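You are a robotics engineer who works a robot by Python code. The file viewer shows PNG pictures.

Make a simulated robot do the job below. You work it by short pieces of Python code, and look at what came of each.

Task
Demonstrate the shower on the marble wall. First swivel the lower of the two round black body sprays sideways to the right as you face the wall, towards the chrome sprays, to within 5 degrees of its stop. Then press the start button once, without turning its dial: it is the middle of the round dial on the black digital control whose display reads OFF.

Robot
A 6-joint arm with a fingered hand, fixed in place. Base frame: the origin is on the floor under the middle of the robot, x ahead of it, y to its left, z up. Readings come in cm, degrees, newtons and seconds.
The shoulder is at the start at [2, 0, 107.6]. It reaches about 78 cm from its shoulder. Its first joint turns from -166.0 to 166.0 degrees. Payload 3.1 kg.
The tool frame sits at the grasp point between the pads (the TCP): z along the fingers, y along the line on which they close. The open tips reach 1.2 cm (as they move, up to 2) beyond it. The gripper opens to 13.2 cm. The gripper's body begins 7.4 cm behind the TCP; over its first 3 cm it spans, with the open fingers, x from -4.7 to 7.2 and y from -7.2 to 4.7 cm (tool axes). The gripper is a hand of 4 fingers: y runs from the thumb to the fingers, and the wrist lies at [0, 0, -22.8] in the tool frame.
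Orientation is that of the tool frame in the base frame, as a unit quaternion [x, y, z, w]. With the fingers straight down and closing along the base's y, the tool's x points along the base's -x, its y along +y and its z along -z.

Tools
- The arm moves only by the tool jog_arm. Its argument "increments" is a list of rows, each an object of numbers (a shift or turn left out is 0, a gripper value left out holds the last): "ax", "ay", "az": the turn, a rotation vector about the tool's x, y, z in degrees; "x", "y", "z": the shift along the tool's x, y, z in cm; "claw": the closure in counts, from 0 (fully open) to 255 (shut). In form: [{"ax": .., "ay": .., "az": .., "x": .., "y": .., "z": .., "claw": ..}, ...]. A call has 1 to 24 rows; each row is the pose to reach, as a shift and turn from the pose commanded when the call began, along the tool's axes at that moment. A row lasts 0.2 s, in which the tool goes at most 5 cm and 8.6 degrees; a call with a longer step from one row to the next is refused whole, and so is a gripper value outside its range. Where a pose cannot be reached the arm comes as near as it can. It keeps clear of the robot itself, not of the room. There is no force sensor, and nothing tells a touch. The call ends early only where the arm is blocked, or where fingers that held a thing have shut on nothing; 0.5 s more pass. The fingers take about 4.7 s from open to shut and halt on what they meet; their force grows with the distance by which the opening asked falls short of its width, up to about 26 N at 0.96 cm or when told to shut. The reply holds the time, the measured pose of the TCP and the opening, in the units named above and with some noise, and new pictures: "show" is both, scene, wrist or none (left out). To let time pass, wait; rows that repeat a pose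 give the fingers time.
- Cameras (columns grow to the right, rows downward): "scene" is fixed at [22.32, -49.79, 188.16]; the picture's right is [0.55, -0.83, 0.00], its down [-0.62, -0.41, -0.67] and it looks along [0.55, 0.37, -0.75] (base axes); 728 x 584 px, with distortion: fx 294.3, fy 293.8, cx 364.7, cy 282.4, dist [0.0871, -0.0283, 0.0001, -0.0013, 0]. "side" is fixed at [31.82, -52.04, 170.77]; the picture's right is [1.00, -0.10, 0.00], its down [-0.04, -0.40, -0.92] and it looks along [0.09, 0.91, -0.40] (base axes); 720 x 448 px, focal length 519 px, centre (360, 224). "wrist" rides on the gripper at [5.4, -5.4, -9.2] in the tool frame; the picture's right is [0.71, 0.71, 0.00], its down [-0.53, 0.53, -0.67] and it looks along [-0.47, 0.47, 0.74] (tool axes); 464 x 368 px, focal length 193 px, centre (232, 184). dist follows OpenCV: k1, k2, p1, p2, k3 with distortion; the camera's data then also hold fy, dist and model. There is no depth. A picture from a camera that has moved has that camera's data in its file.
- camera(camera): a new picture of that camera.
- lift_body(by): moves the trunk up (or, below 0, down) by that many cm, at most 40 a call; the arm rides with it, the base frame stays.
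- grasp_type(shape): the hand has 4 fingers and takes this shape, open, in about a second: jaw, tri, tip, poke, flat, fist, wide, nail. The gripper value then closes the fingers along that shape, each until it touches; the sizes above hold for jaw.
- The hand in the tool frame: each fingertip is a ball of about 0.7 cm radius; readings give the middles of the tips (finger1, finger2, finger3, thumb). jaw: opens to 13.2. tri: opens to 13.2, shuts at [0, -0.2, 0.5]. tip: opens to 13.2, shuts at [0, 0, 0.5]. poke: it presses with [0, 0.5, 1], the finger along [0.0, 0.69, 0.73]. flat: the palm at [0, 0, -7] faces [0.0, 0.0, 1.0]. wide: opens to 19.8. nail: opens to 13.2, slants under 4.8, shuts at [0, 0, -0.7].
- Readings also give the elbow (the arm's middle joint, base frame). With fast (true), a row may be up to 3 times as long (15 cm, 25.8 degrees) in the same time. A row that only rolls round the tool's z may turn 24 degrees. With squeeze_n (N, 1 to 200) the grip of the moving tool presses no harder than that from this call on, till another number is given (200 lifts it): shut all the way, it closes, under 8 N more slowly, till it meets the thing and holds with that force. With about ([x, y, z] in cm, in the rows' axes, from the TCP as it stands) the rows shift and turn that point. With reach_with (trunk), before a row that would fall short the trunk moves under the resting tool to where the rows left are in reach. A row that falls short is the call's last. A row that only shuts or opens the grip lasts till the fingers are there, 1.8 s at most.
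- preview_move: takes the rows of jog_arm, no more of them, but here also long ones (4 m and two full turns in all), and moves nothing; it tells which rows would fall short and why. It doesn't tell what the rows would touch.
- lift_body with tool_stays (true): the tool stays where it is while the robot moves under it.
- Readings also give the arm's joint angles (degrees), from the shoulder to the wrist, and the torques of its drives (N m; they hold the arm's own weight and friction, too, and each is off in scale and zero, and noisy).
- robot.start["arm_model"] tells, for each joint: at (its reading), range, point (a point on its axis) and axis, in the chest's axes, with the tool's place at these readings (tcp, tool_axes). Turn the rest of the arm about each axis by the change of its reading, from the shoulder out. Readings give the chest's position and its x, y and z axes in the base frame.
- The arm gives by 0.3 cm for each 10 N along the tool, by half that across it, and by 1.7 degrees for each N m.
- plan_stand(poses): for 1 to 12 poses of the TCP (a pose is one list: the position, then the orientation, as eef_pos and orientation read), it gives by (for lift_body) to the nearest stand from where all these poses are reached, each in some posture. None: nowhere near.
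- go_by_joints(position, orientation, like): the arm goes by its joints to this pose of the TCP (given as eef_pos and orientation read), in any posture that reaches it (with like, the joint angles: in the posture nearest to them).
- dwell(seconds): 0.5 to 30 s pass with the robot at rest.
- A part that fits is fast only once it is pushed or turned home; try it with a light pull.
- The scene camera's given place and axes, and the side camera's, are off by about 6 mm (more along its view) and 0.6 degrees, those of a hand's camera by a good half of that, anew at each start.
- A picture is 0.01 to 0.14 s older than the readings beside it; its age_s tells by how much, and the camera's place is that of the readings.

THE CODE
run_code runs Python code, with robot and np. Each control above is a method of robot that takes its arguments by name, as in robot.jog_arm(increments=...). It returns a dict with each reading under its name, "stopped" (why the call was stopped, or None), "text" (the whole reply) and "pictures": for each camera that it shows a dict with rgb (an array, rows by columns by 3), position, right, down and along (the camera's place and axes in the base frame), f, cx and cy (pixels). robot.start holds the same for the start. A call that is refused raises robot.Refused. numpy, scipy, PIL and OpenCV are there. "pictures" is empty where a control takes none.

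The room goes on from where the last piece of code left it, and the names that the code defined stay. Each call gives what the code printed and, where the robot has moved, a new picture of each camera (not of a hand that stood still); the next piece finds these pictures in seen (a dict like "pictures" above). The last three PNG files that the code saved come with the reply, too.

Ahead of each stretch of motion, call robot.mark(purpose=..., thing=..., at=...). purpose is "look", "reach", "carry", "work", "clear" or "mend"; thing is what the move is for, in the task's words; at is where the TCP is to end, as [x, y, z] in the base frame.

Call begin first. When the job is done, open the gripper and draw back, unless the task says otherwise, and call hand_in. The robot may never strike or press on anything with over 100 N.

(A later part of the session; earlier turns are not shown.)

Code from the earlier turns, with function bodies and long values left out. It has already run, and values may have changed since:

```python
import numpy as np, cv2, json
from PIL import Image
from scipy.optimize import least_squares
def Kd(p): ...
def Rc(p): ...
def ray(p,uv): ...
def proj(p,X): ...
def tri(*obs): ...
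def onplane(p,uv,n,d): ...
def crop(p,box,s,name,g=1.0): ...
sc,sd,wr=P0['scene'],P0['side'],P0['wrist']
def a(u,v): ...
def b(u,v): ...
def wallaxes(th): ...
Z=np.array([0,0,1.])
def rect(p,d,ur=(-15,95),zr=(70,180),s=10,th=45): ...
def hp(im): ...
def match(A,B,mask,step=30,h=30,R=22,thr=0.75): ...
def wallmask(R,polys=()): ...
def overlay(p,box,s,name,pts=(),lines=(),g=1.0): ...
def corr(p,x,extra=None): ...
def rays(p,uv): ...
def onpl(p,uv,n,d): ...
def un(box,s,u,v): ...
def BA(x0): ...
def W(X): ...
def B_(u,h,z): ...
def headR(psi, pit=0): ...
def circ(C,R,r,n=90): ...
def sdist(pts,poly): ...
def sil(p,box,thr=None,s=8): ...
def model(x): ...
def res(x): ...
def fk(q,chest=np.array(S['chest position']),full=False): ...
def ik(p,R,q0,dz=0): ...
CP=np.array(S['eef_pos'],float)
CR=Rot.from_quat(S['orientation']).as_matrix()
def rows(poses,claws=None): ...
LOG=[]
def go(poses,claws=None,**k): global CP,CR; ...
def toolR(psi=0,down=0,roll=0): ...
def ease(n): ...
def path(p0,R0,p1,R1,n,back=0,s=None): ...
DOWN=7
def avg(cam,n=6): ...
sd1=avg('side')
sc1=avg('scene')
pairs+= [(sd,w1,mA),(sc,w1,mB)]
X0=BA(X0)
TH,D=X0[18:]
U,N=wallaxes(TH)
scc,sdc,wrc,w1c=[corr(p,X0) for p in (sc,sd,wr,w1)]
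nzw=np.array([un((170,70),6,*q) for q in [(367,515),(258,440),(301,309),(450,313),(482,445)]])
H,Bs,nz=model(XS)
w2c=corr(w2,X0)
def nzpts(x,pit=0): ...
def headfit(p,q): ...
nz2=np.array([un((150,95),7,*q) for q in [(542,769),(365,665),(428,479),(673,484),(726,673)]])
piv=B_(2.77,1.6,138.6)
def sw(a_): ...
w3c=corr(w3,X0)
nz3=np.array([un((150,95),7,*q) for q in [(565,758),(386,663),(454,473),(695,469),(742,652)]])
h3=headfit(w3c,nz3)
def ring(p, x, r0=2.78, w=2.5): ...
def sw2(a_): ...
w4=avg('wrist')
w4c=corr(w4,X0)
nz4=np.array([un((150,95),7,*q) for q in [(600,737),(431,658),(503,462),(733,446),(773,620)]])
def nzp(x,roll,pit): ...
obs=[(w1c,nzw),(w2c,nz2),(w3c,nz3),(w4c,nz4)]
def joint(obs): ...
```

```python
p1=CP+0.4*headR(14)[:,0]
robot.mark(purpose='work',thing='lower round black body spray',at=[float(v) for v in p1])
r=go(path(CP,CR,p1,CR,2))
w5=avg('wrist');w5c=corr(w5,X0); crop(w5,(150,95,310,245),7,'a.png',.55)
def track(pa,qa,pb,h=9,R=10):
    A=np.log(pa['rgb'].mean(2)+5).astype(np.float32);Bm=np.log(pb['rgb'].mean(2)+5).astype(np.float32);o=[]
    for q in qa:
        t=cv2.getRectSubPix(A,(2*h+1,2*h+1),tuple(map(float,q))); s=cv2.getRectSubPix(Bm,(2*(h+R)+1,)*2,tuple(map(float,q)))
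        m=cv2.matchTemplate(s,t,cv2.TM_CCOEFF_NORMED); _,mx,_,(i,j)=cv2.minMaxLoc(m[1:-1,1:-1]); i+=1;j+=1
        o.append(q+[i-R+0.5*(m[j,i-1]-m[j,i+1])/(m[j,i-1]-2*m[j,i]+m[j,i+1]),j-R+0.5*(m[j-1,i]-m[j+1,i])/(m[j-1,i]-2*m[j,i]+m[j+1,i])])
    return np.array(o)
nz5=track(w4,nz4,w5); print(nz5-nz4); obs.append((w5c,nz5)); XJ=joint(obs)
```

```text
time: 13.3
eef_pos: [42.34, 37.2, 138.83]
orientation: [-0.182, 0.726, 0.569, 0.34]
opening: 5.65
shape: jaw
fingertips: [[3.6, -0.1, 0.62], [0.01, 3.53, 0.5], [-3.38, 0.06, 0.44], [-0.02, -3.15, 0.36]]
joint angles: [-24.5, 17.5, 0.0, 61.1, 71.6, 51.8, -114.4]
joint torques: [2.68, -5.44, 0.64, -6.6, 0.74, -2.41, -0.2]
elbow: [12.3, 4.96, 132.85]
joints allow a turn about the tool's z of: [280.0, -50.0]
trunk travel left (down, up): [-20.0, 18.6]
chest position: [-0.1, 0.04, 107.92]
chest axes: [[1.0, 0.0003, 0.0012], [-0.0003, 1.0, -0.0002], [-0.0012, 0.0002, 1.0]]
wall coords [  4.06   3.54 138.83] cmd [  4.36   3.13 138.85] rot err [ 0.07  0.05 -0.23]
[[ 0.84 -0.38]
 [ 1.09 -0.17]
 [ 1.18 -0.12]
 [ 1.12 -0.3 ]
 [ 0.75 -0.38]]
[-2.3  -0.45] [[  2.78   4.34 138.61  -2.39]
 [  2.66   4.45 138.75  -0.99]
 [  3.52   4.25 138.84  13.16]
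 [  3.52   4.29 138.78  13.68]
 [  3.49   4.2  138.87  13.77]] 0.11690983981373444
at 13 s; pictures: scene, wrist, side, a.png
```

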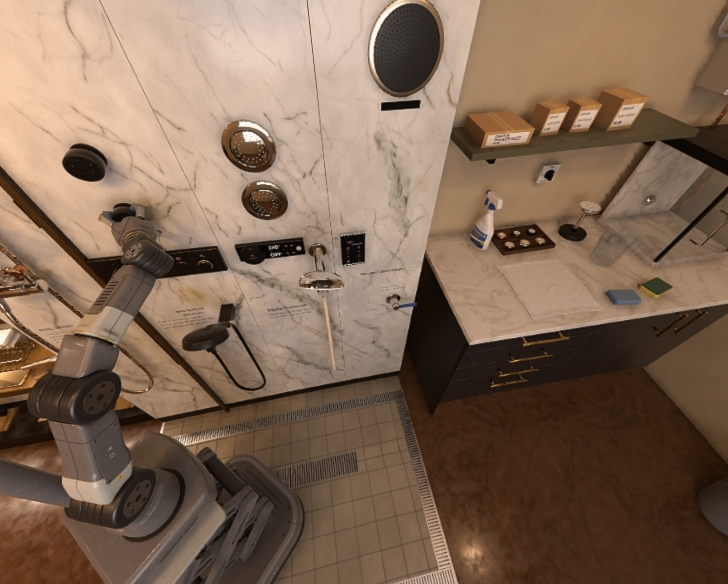

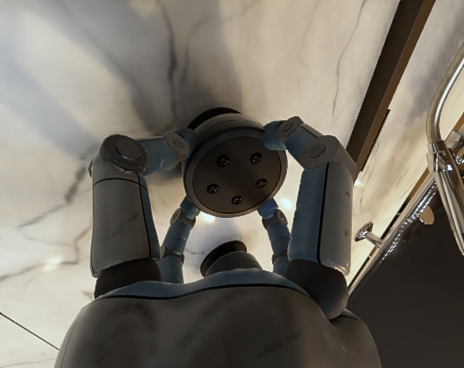

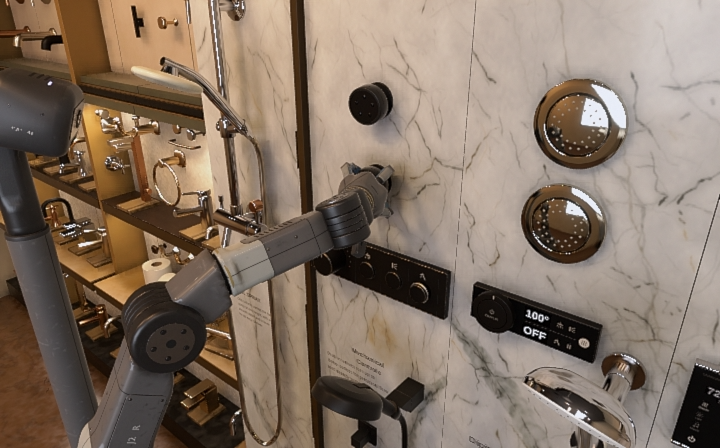

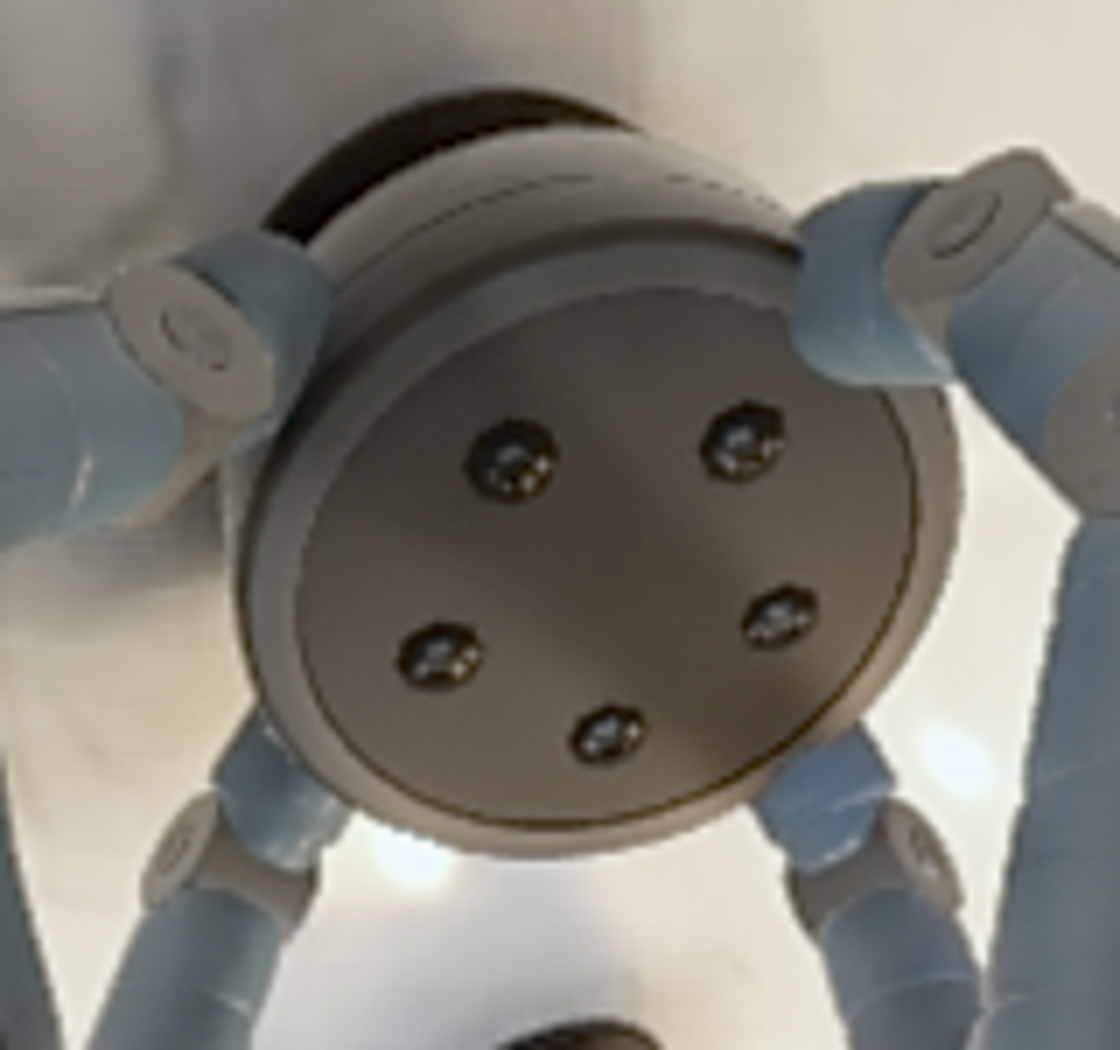

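```python
p1=CP+7*headR(16)[:,2]; R1=toolR(22,DOWN)
robot.mark(purpose='clear',thing='lower round black body spray',at=[float(v) for v in p1])
r=go([(CP,CR)]+path(CP,CR,p1,R1,5),[114,110,100,90,80,70])
w6=avg('wrist');w6c=corr(w6,X0); overlay(w6c,(170,70,320,280),6,'a.png',nzp(XJ[-4:],*XJ[:2]),g=.6)
```

```text
time: 15.5
eef_pos: [39.31, 31.07, 138.72]
orientation: [-0.145, 0.735, 0.55, 0.37]
opening: 9.16
shape: jaw
fingertips: [[5.34, -0.04, 0.48], [0.01, 5.38, 0.48], [-5.4, -0.12, 0.5], [0.01, -5.33, 0.47]]
joint angles: [-19.5, 1.0, 0.0, 82.4, 75.2, 49.6, -120.4]
joint torques: [0.33, -4.41, 0.73, -6.05, 0.63, -0.21, 0.06]
elbow: [5.66, 1.14, 134.88]
joints allow a turn about the tool's z of: [290.0, -50.0]
trunk travel left (down, up): [-20.0, 18.6]
chest position: [-0.08, -0.0, 107.69]
chest axes: [[1.0, 0.0, -0.0003], [0.0, 1.0, -0.0005], [0.0003, 0.0005, 1.0]]
wall coords [  6.2   10.03 138.72] cmd [  6.29   9.86 138.85] rot err [-0.03 -0.08 -0.19]
at 16 s; pictures: scene, wrist, side, a.png
```

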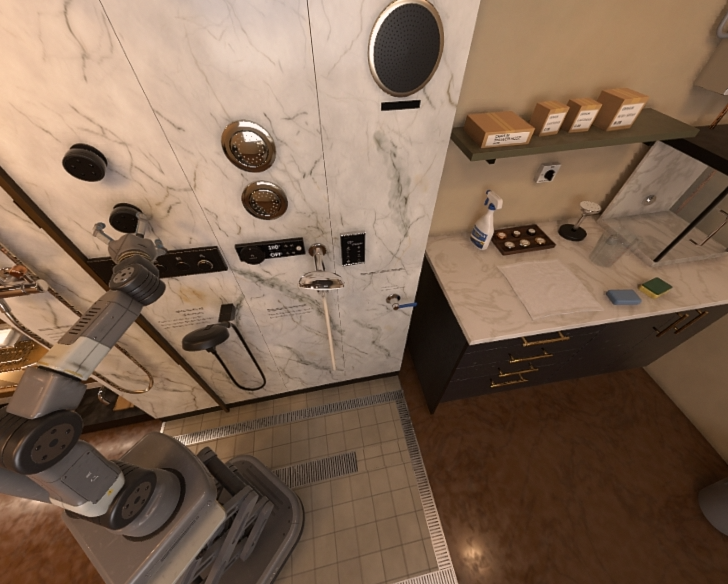

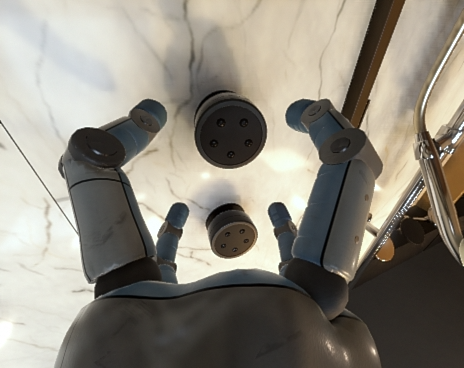

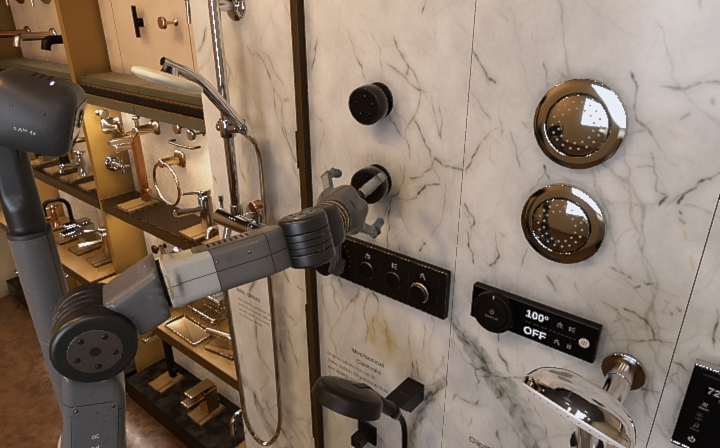

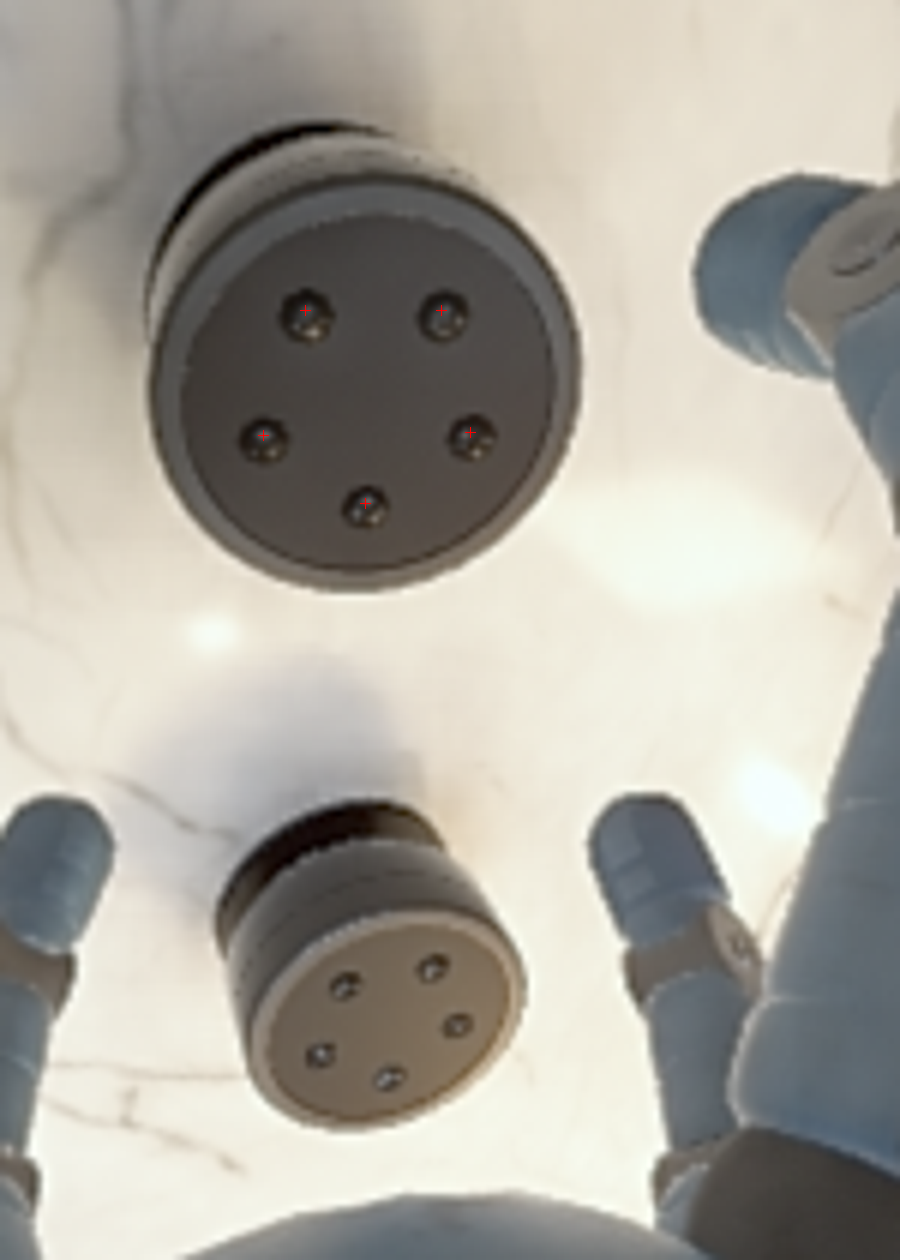

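```python
nz6=np.array([un((170,70),6,*q) for q in [(365,507),(264,441),(307,315),(443,315),(472,437)]])
obs.append((w6c,nz6)); XJ=joint(obs)
sd1c,sc1c=corr(sd1,X0),corr(sc1,X0)
for n,x,y in [('dial',un((280,0),3,636,936),un((0,0),3,757,767)),('mark',un((280,0),3,641,893),un((0,0),3,753,746)),('white',un((280,0),3,911,1029),un((0,0),3,896,743))]:
    X,e=tri((sdc,x),(scc,y)); print(n,X,W(X),e)
ims=[rect(p,D-2.8,ur=(22,38),zr=(114,128),s=45,th=TH)[0] for p in (sd1c,sc1c)]
im=(255*(np.hstack(ims)/120).clip(0,1)**.6).astype(np.uint8).copy()
for k in (0,720):
    for u in range(22,38,2):
        for z in range(114,128,2): cv2.circle(im,(k+(u-22)*45,(128-z)*45),2,(255,0,0),-1)
Image.fromarray(im).save('a.png')
X,e=tri((sdc,(524,381)),(scc,(298.5,283))); print('chrome hand shower left edge',W(X),e)
X,e=tri((sd1c,(419,294)),(sc1c,(204,267))); print('knob',W(X),e)
```

```text
[-2.34 -0.48] [[  2.78   4.34 138.61  -2.48]
 [  2.66   4.45 138.74  -1.05]
 [  3.52   4.26 138.84  13.11]
 [  3.53   4.3  138.78  13.63]
 [  3.49   4.2  138.87  13.72]
 [  3.51   4.31 138.9   13.46]] 0.11392558343448976
dial [ 60.71  19.64 121.84] [ 29.46   3.16 121.84] [array([-0.1,  0.1]), array([ 0., -0.])]
mark [ 60.41  18.61 125.41] [ 29.97   4.1  125.41] [array([ 0.7, -0.4]), array([-0.2,  0.4])]
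white [ 72.56  10.9  121.11] [ 44.05   1.06 121.11] [array([ 0.3, -0.1]), array([-0.1,  0.1])]
chrome hand shower left edge [ 44.23  27.36 131.54] [array([ 1.9, -1. ]), array([-0.5,  0.8])]
knob [ 14.27   2.37 118.89] [array([-1.6,  0.9]), array([ 0.6, -0.9])]
at 16 s; pictures: a.png
```

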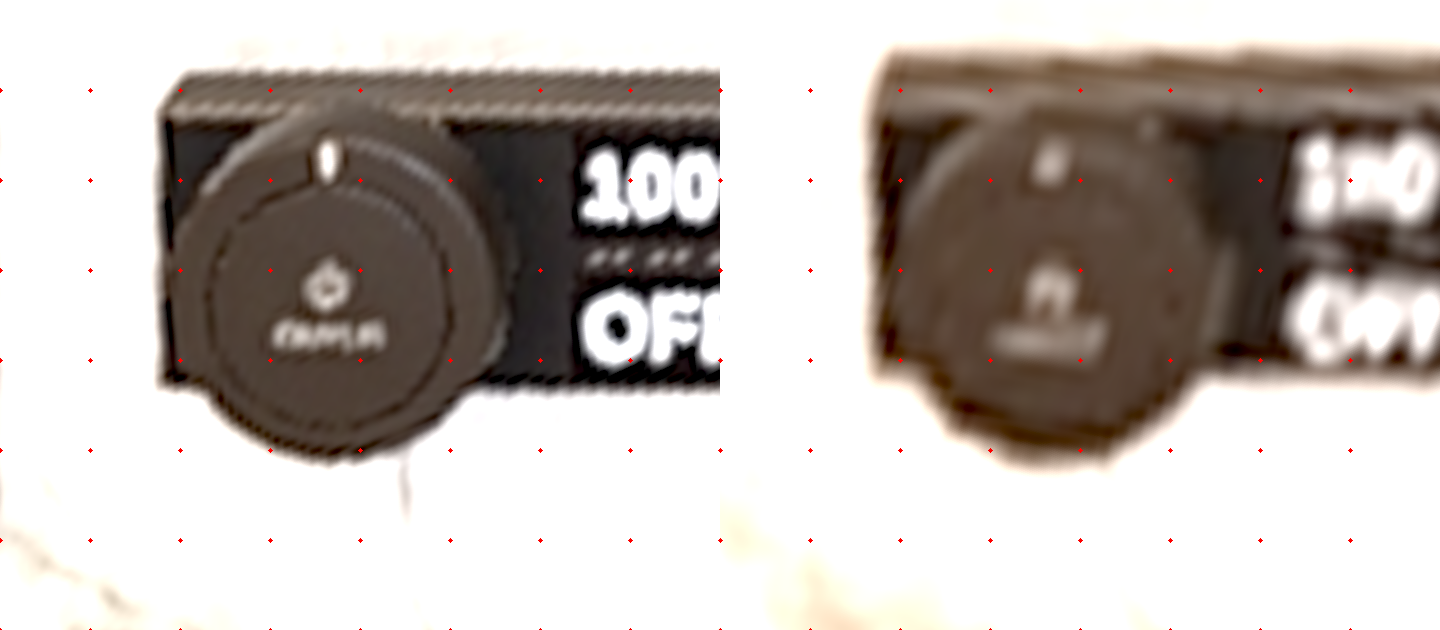

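```python
BT=B_(29.38,3.0,121.25)
robot.mark(purpose='reach',thing='start button',at=[float(v) for v in BT-4*N])
r=robot.grasp_type(shape='poke'); print(r['text'])
w7=avg('wrist');sd7=avg('side');sc7=avg('scene')
Image.fromarray(np.hstack([overlay(sd7,(300,150,420,270),7,None,g=.6),overlay(sc7,(70,185,190,305),7,None,g=.6)])).save('c.png')
```

```text
time: 17.1
eef_pos: [39.34, 31.1, 138.71]
orientation: [-0.146, 0.734, 0.552, 0.368]
opening: 0.03
shape: poke
fingertips: [[1.79, 0.06, -2.5], [0.06, 1.89, -2.45], [-1.66, 0.03, -2.36], [0.0, 0.37, 0.31]]
joint angles: [-19.5, 1.1, 0.0, 82.3, 75.1, 49.6, -120.3]
joint torques: [0.55, -4.87, 0.73, -5.84, 0.69, -0.3, 0.01]
elbow: [5.59, 1.1, 135.26]
trunk travel left (down, up): [-20.0, 18.6]
chest position: [-0.07, -0.0, 107.69]
chest axes: [[1.0, 0.0, -0.0004], [0.0, 1.0, -0.0005], [0.0004, 0.0005, 1.0]]
at 17 s; pictures: scene, wrist, side, c.png
```

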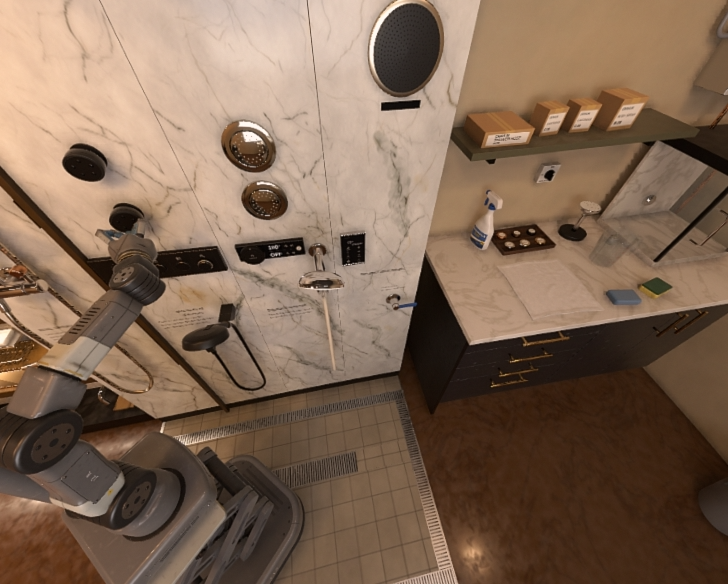

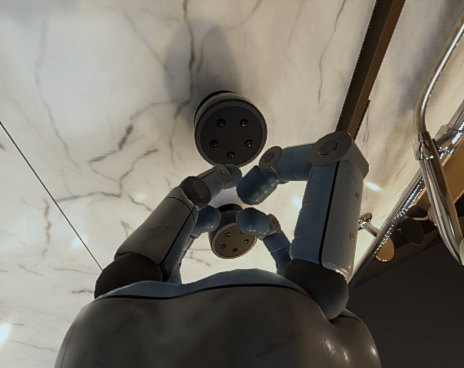

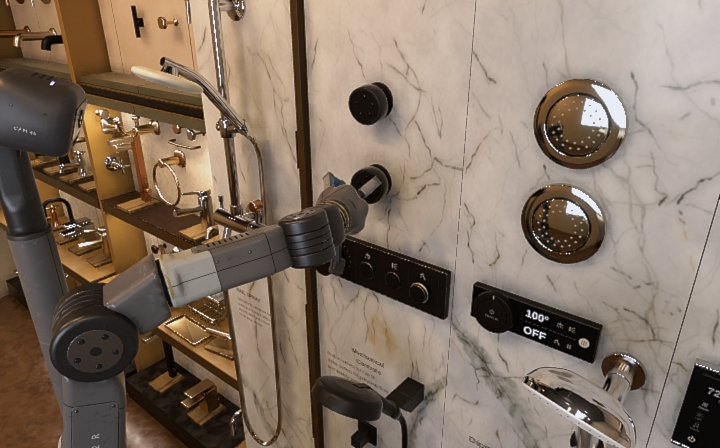

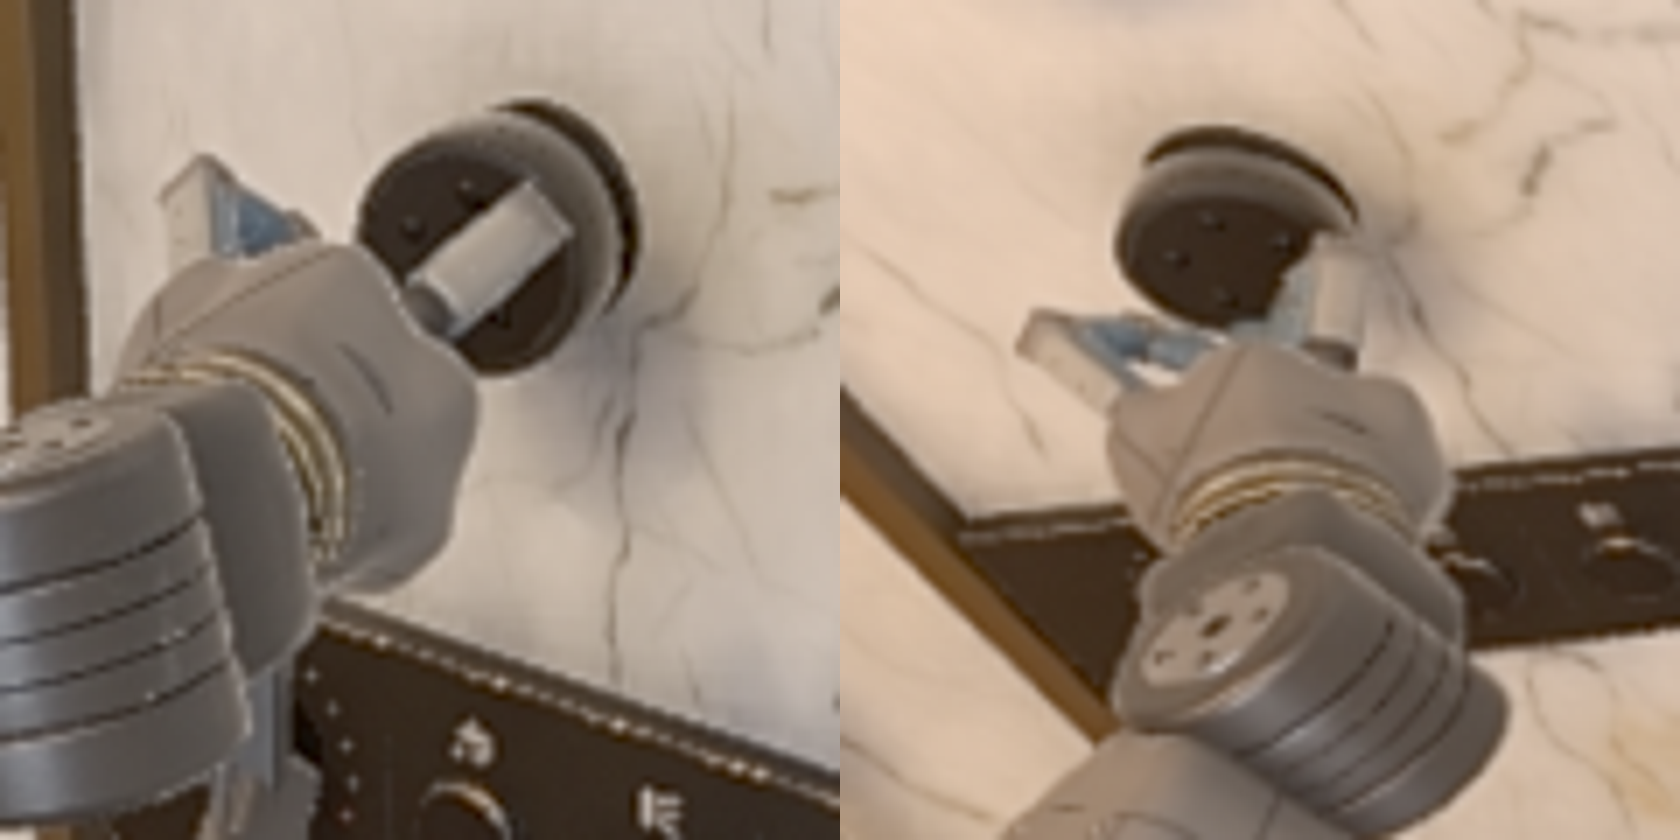

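```python
ball=np.array([0,0.4,0.3]); Rp=toolR(-4,7)
def pk(h,u=29.38,z=121.35): return B_(u,h+0.7,z)-Rp@ball
P4=path(CP,CR,pk(5.5),Rp,11)
print(robot.preview_move(increments=rows(P4))['text'])
q=np.array(r['joint angles'])
for p,R in P4: q=ik(p,R,q)
print(q,W(fk(q,full=True)[3]))
robot.mark(purpose='reach',thing='start button',at=[float(v) for v in P4[-1][0]])
r=go(P4)
w8=avg('wrist');sd8=avg('side');sc8=avg('scene'); w8c=corr(w8,X0)
overlay(w8c,(150,70,320,240),6,'a.png',[BT,B_(29.4,3,121.8)],[circ(BT,headR(0),2.65)],g=.5)
```

```text
every row is in reach
fingertips at the last pose, as now bent (base frame): [[55.5, 16.2, 120.0], [55.8, 16.5, 122.6], [57.5, 14.7, 122.4], [58.5, 17.5, 121.2]]
[  -3.18   22.11    0.     91.8   108.35   40.33 -164.04] [[  1.48  58.36  92.45]
 [  1.48  58.36 107.56]
 [  3.57  56.08 115.2 ]
 [ 10.52  48.42 131.74]
 [ 16.76  41.56 131.32]
 [ 28.06  29.12 123.89]
 [ 28.54  22.18 123.03]]
time: 19.8
eef_pos: [58.4, 17.19, 121.17]
orientation: [0.023, 0.749, 0.453, 0.483]
opening: 0.03
shape: poke
fingertips: [[1.86, -0.02, -2.53], [0.05, 1.89, -2.72], [-2.01, 0.03, -2.74], [0.05, -0.04, 0.58]]
joint angles: [-3.0, 22.1, 0.0, 92.1, 108.6, 40.6, -164.5]
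joint torques: [0.29, -8.28, 0.68, -5.48, 0.53, 0.4, -0.05]
elbow: [15.45, 0.78, 131.96]
joints allow a turn about the tool's z of: [330.0, 0.0]
trunk travel left (down, up): [-20.0, 18.6]
chest position: [-0.05, -0.01, 107.69]
chest axes: [[1.0, 0.0, -0.0005], [0.0, 1.0, -0.0004], [0.0005, 0.0004, 1.0]]
wall coords [ 29.54   6.52 121.17] cmd [ 29.64   6.55 121.11] rot err [-0.1  -0.   -0.02]
at 20 s; pictures: scene, wrist, side, a.png
```

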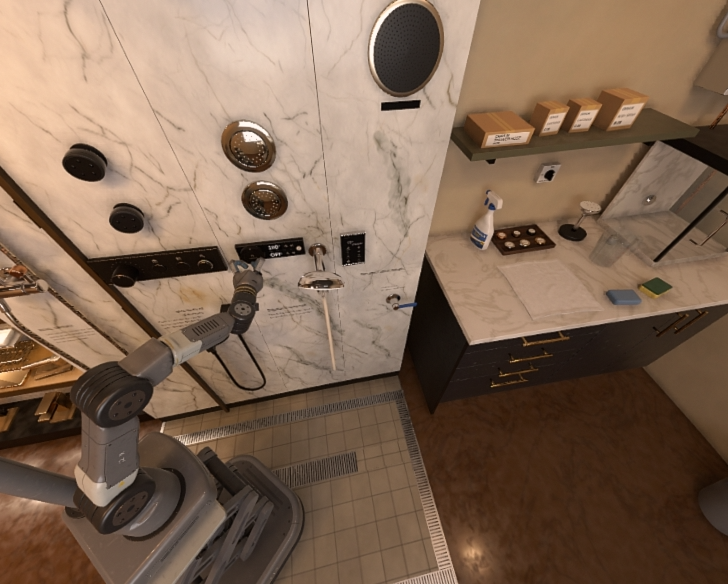

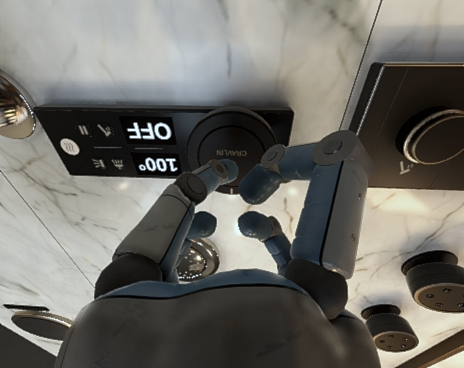

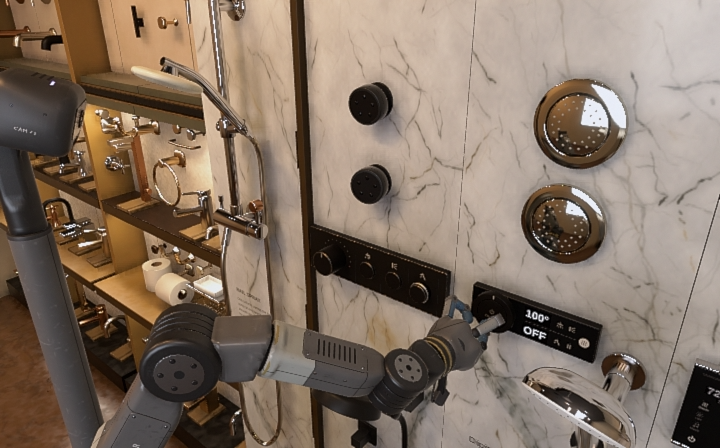

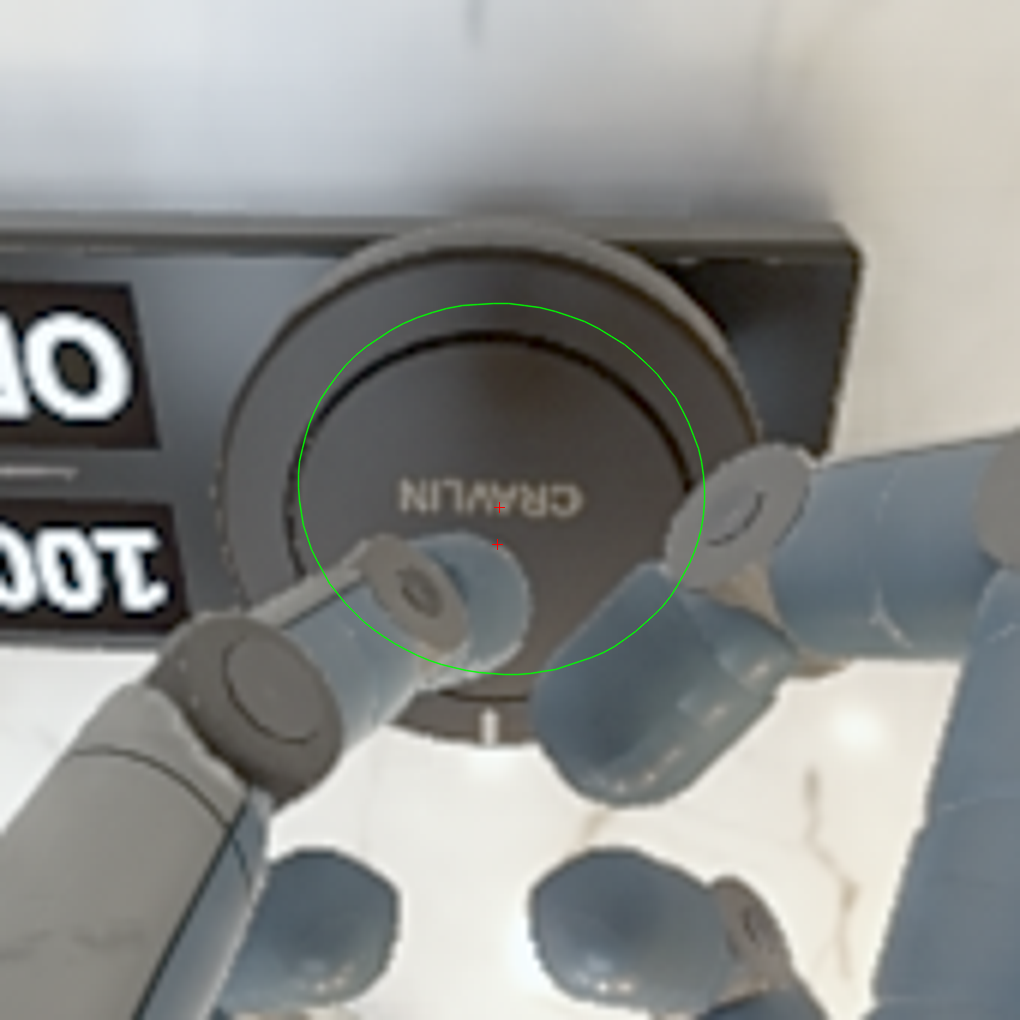

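```python
def rp(p,x,y): return proj(p,B_(22+x/45,2.8,128-y/45))[0]
for n,a1,a2,a3 in [('text',(329,335),(328,340),(490,497)),('mark',(328,162),(329,163),(489,727))]:
    X,e=tri((sd1c,rp(sd1c,*a1)),(sc1c,rp(sc1c,*a2)),(w8c,un((150,70),6,*a3))); print(n,W(X),e)
kw=dict(ur=(0,70),zr=(95,160),th=TH)
Rw=rect(w8c,D,**kw);Rs=rect(sd1c,D,**kw);Rn=rect(sc1c,D,**kw)
mm=[]
for Rx in (Rs,Rn):
    mk=(cv2.GaussianBlur(Rw[0].mean(2),(0,0),2)>95)&(cv2.GaussianBlur(Rx[0].mean(2),(0,0),3)>70)
    mm.append(match(Rx,Rw,mk,step=14,h=20,R=12,thr=.8)); print(len(mm[-1]),np.median([m[2] for m in mm[-1]],0))
pairs+=[(sd1,w8,mm[0]),(sc1,w8,mm[1])]
X1=BA(X0)
for n,a1,a2,a3 in [('text',(329,335),(328,340),(490,497)),('mark',(328,162),(329,163),(489,727))]:
    X,e=tri((corr(sd1,X1),rp(sd1c,*a1)),(corr(sc1,X1),rp(sc1c,*a2)),(corr(w8,X1),un((150,70),6,*a3))); print(n,W(X),e)
print(W(np.array(r['eef_pos'])+CR@r['fingertips'][3]))
crop(sd8,(330,70,410,214),8,'b.png',.55)
```

```text
text [ 29.48   3.35 120.94] [array([-0.3, -0.1]), array([ 0.1, -0. ]), array([-0.1, -0.1])]
mark [ 29.46   3.23 124.7 ] [array([-0. , -0.1]), array([0.1, 0.1]), array([0.3, 0. ])]
35 [494.   284.     0.13  -1.85   0.98]
79 [592.   200.     1.08  -3.19   0.97]
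[[-0.42  0.33  0.08  0.23  0.15 -0.7 ]
 [-0.26 -0.27  0.52 -0.27  0.07  0.25]
 [ 0.45  0.12 -0.6  -0.11  0.15 -0.  ]] [45.06 59.86] sd [0.03 0.04] rms 0.6912095741058197
[ 0.9  -1.22 -0.1   0.65 -0.35 -0.3   0.6  -1.   -0.73  0.1  -2.31  0.81
  0.09 -1.35  0.38 -1.63  2.22  0.13  0.41  0.75 -0.79  0.87 -0.81  0.1
 -0.07  0.19 -0.59  0.9  -0.55  0.12]
text [ 29.47   3.39 121.01] [array([-0.4, -0.1]), array([ 0.1, -0.1]), array([-0.6, -0.3])]
mark [ 29.47   3.3  124.79] [array([-0.2, -0.2]), array([0.1, 0. ]), array([-0.2, -0.1])]
[ 29.58   5.96 121.04]
at 20 s; pictures: b.png
```

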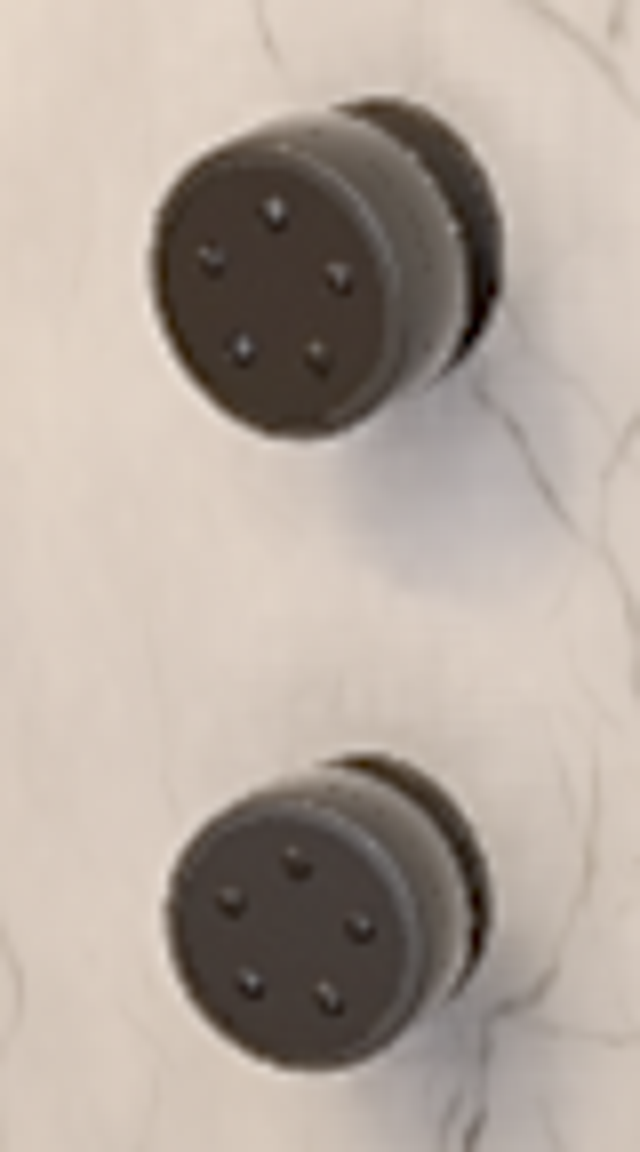

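```python
ball=np.array([0,0,0.55])
tg=pk(2.65,29.5,121.6)
robot.mark(purpose='work',thing='start button',at=[float(v) for v in tg])
r=go([(pk(h,29.5,z),Rp) for h,z in [(4.7,121.3),(4.0,121.55),(3.45,121.6),(3.0,121.6),(2.65,121.6)]])
w9=avg('wrist',3); crop(w9,(50,70,320,240),4,'a.png',.55)
```

```text
time: 21.3
eef_pos: [59.89, 18.76, 121.61]
orientation: [0.025, 0.75, 0.451, 0.483]
opening: 0.03
shape: poke
fingertips: [[1.86, -0.02, -2.53], [0.05, 1.89, -2.72], [-2.01, 0.03, -2.74], [0.0, 0.12, 0.46]]
joint angles: [-5.5, 25.2, 0.0, 86.4, 107.2, 37.3, -161.4]
joint torques: [-2.14, -9.36, 0.77, -7.86, 1.06, 1.04, -0.04]
elbow: [16.55, 1.55, 131.06]
joints allow a turn about the tool's z of: [330.0, -10.0]
trunk travel left (down, up): [-20.0, 18.6]
chest position: [0.07, -0.02, 107.71]
chest axes: [[1.0, -0.0003, 0.0001], [0.0003, 1.0, 0.0005], [-0.0001, -0.0005, 1.0]]
wall coords [ 29.5    4.36 121.61] cmd [ 29.46   3.89 121.67] rot err [-0.21  0.16 -0.3 ]
at 21 s; pictures: scene, wrist, side, a.png
```

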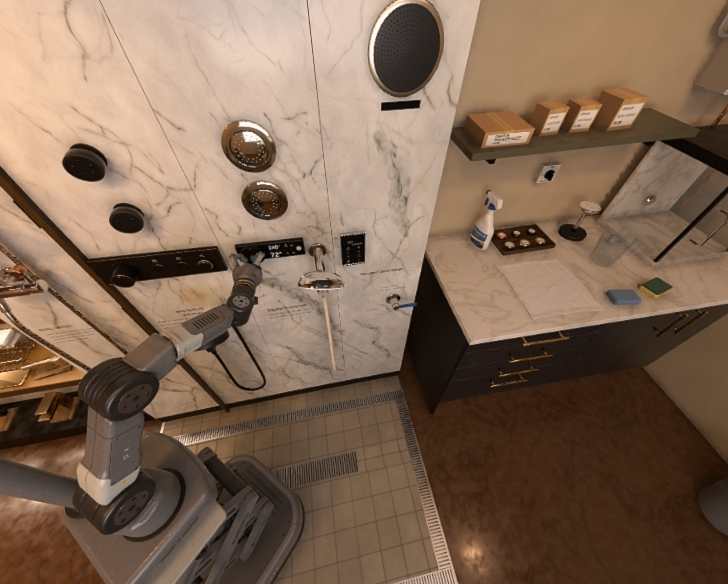

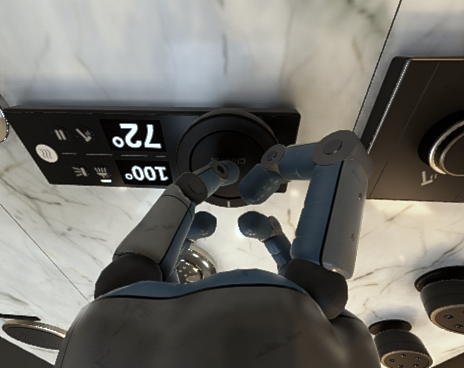

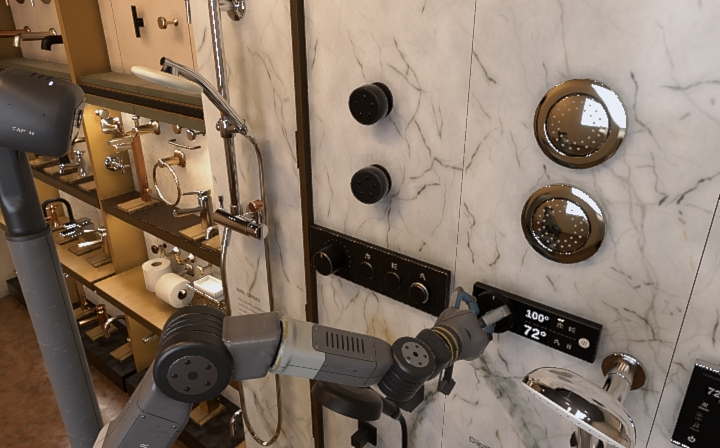

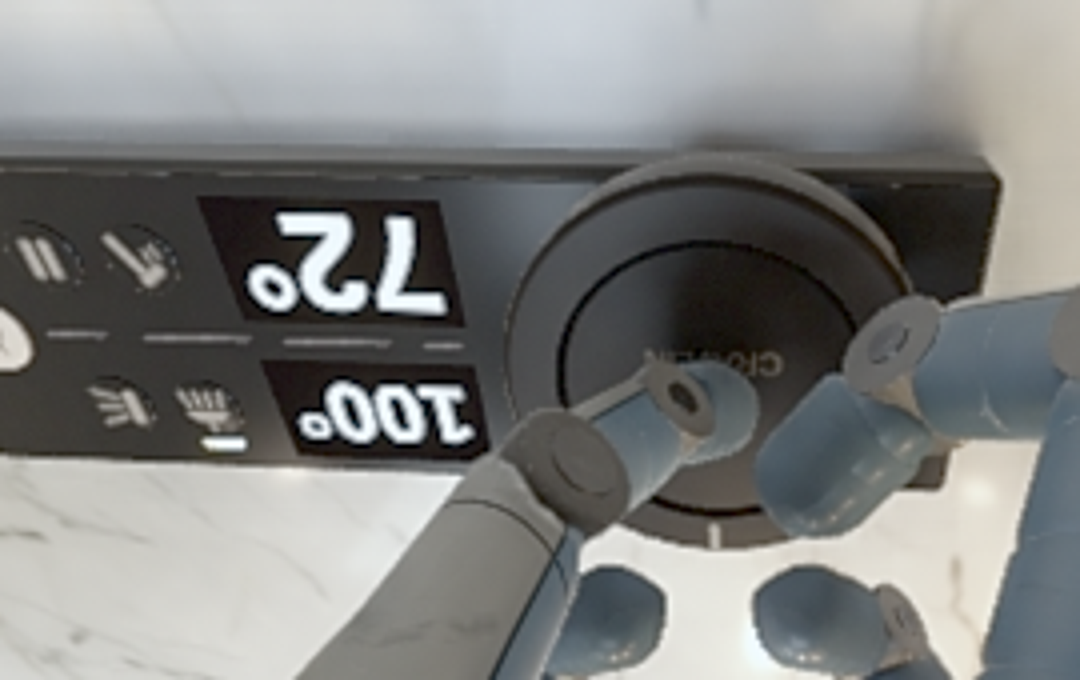

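```python
pa=CP-3*N; pe=B_(27,17,124); Re=toolR(-8,22)
P5=[(CP-1*N,CR),(pa,CR)]+path(pa,CR,pe,Re,0,s=[.22,.47,.72,.91,1])
t=robot.preview_move(increments=rows(P5))['text']; print(t)
assert 'every row is in reach' in t
robot.mark(purpose='clear',thing='start button',at=[float(v) for v in pe])
r=go(P5)
if r['stopped'] is None:
    r=robot.grasp_type(shape='jaw'); print(r['text'])
sdE=avg('side')
Image.fromarray(np.vstack([np.hstack([overlay(p,(340,150,404,214),8,None,g=.55) for p in (sd,sdE)]),np.hstack([overlay(p,(465,275,593,365),4,None,g=.55) for p in (sd,sdE)])])).save('a.png')
```

```text
every row is in reach
fingertips at the last pose, as now bent (base frame): [[46.1, 10.8, 123.6], [46.8, 11.3, 126.1], [48.5, 9.1, 126.2], [49.5, 11.8, 123.7]]
time: 23.1
eef_pos: [49.06, 11.44, 124.03]
orientation: [0.057, 0.828, 0.368, 0.419]
opening: 0.03
shape: poke
fingertips: [[1.86, -0.02, -2.53], [0.05, 1.89, -2.72], [-2.01, 0.03, -2.74], [-0.02, 0.07, 0.55]]
joint angles: [2.7, -0.4, 0.0, 103.1, 70.5, 39.1, -127.7]
joint torques: [0.49, -4.39, 0.62, -6.32, 0.52, -0.04, -0.04]
elbow: [5.31, -0.09, 135.01]
joints allow a turn about the tool's z of: [300.0, -40.0]
trunk travel left (down, up): [-20.0, 18.6]
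chest position: [0.06, -0.02, 107.66]
chest axes: [[1.0, 0.0, -0.0004], [0.0, 1.0, -0.0004], [0.0004, 0.0004, 1.0]]
wall coords [ 26.92  17.18 124.03] cmd [ 27.  17. 124.] rot err [ 0.05  0.29 -0.17]
time: 24.0
eef_pos: [49.06, 11.53, 124.11]
orientation: [0.056, 0.828, 0.368, 0.42]
opening: 12.87
shape: jaw
fingertips: [[7.07, 0.02, 0.6], [0.01, 7.17, 0.6], [-7.24, 0.11, 0.55], [-0.04, -7.06, 0.63]]
joint angles: [2.7, -0.4, 0.0, 102.9, 70.3, 39.3, -127.6]
joint torques: [0.47, -5.03, 0.54, -5.98, 0.59, -0.16, -0.04]
elbow: [5.26, -0.24, 135.26]
trunk travel left (down, up): [-20.0, 18.6]
chest position: [0.06, -0.02, 107.66]
chest axes: [[1.0, 0.0, -0.0004], [0.0, 1.0, -0.0004], [0.0004, 0.0004, 1.0]]
at 24 s; pictures: scene, wrist, side, a.png
```

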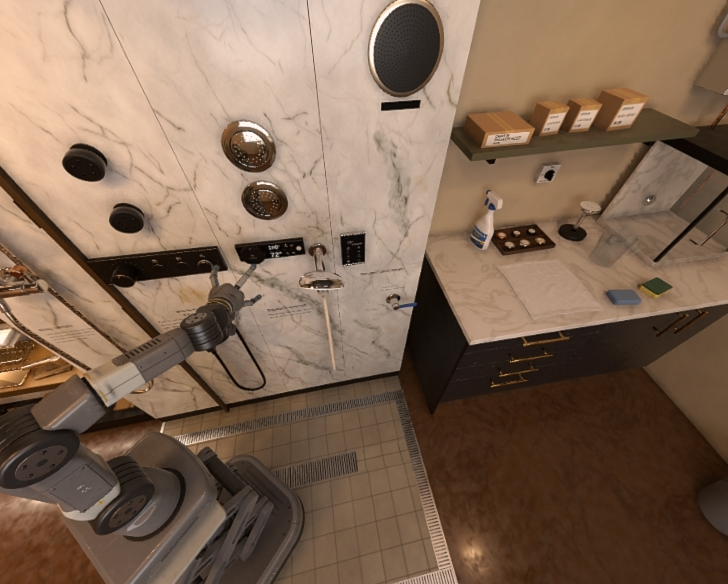

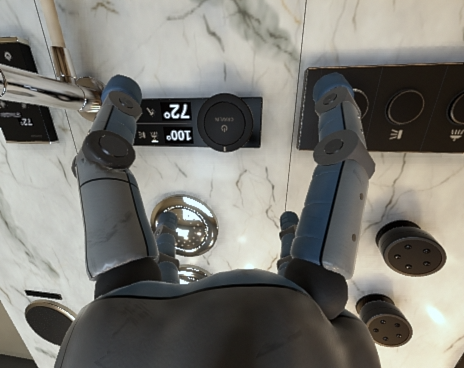

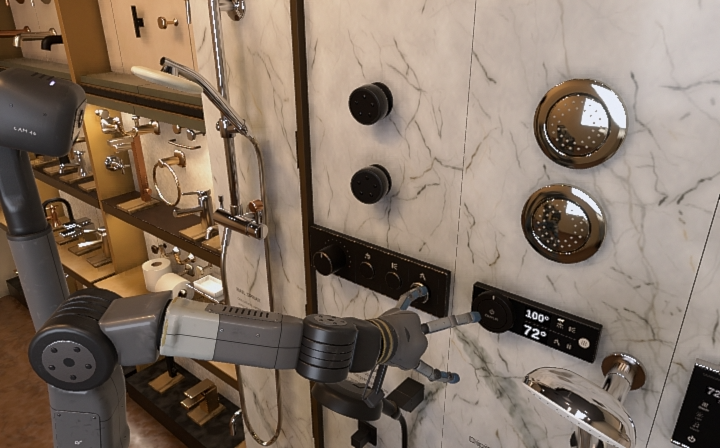

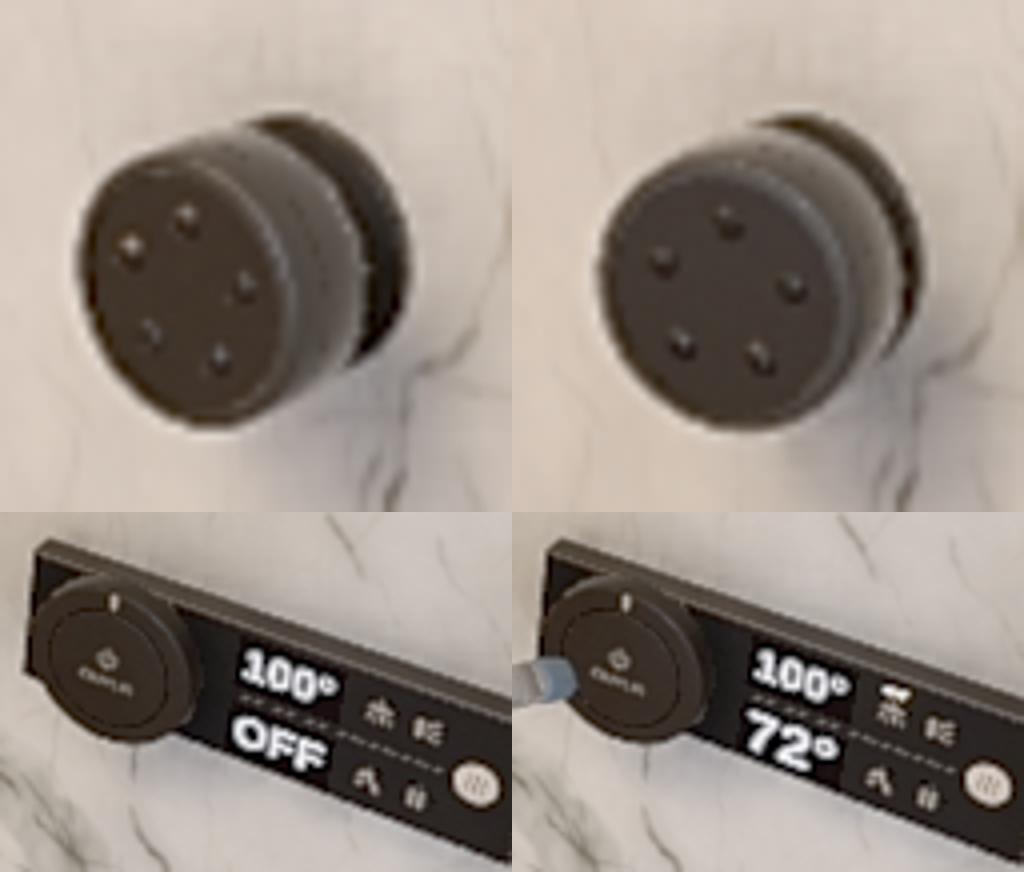

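Request:
hand_in()

```text
Handed in.
```

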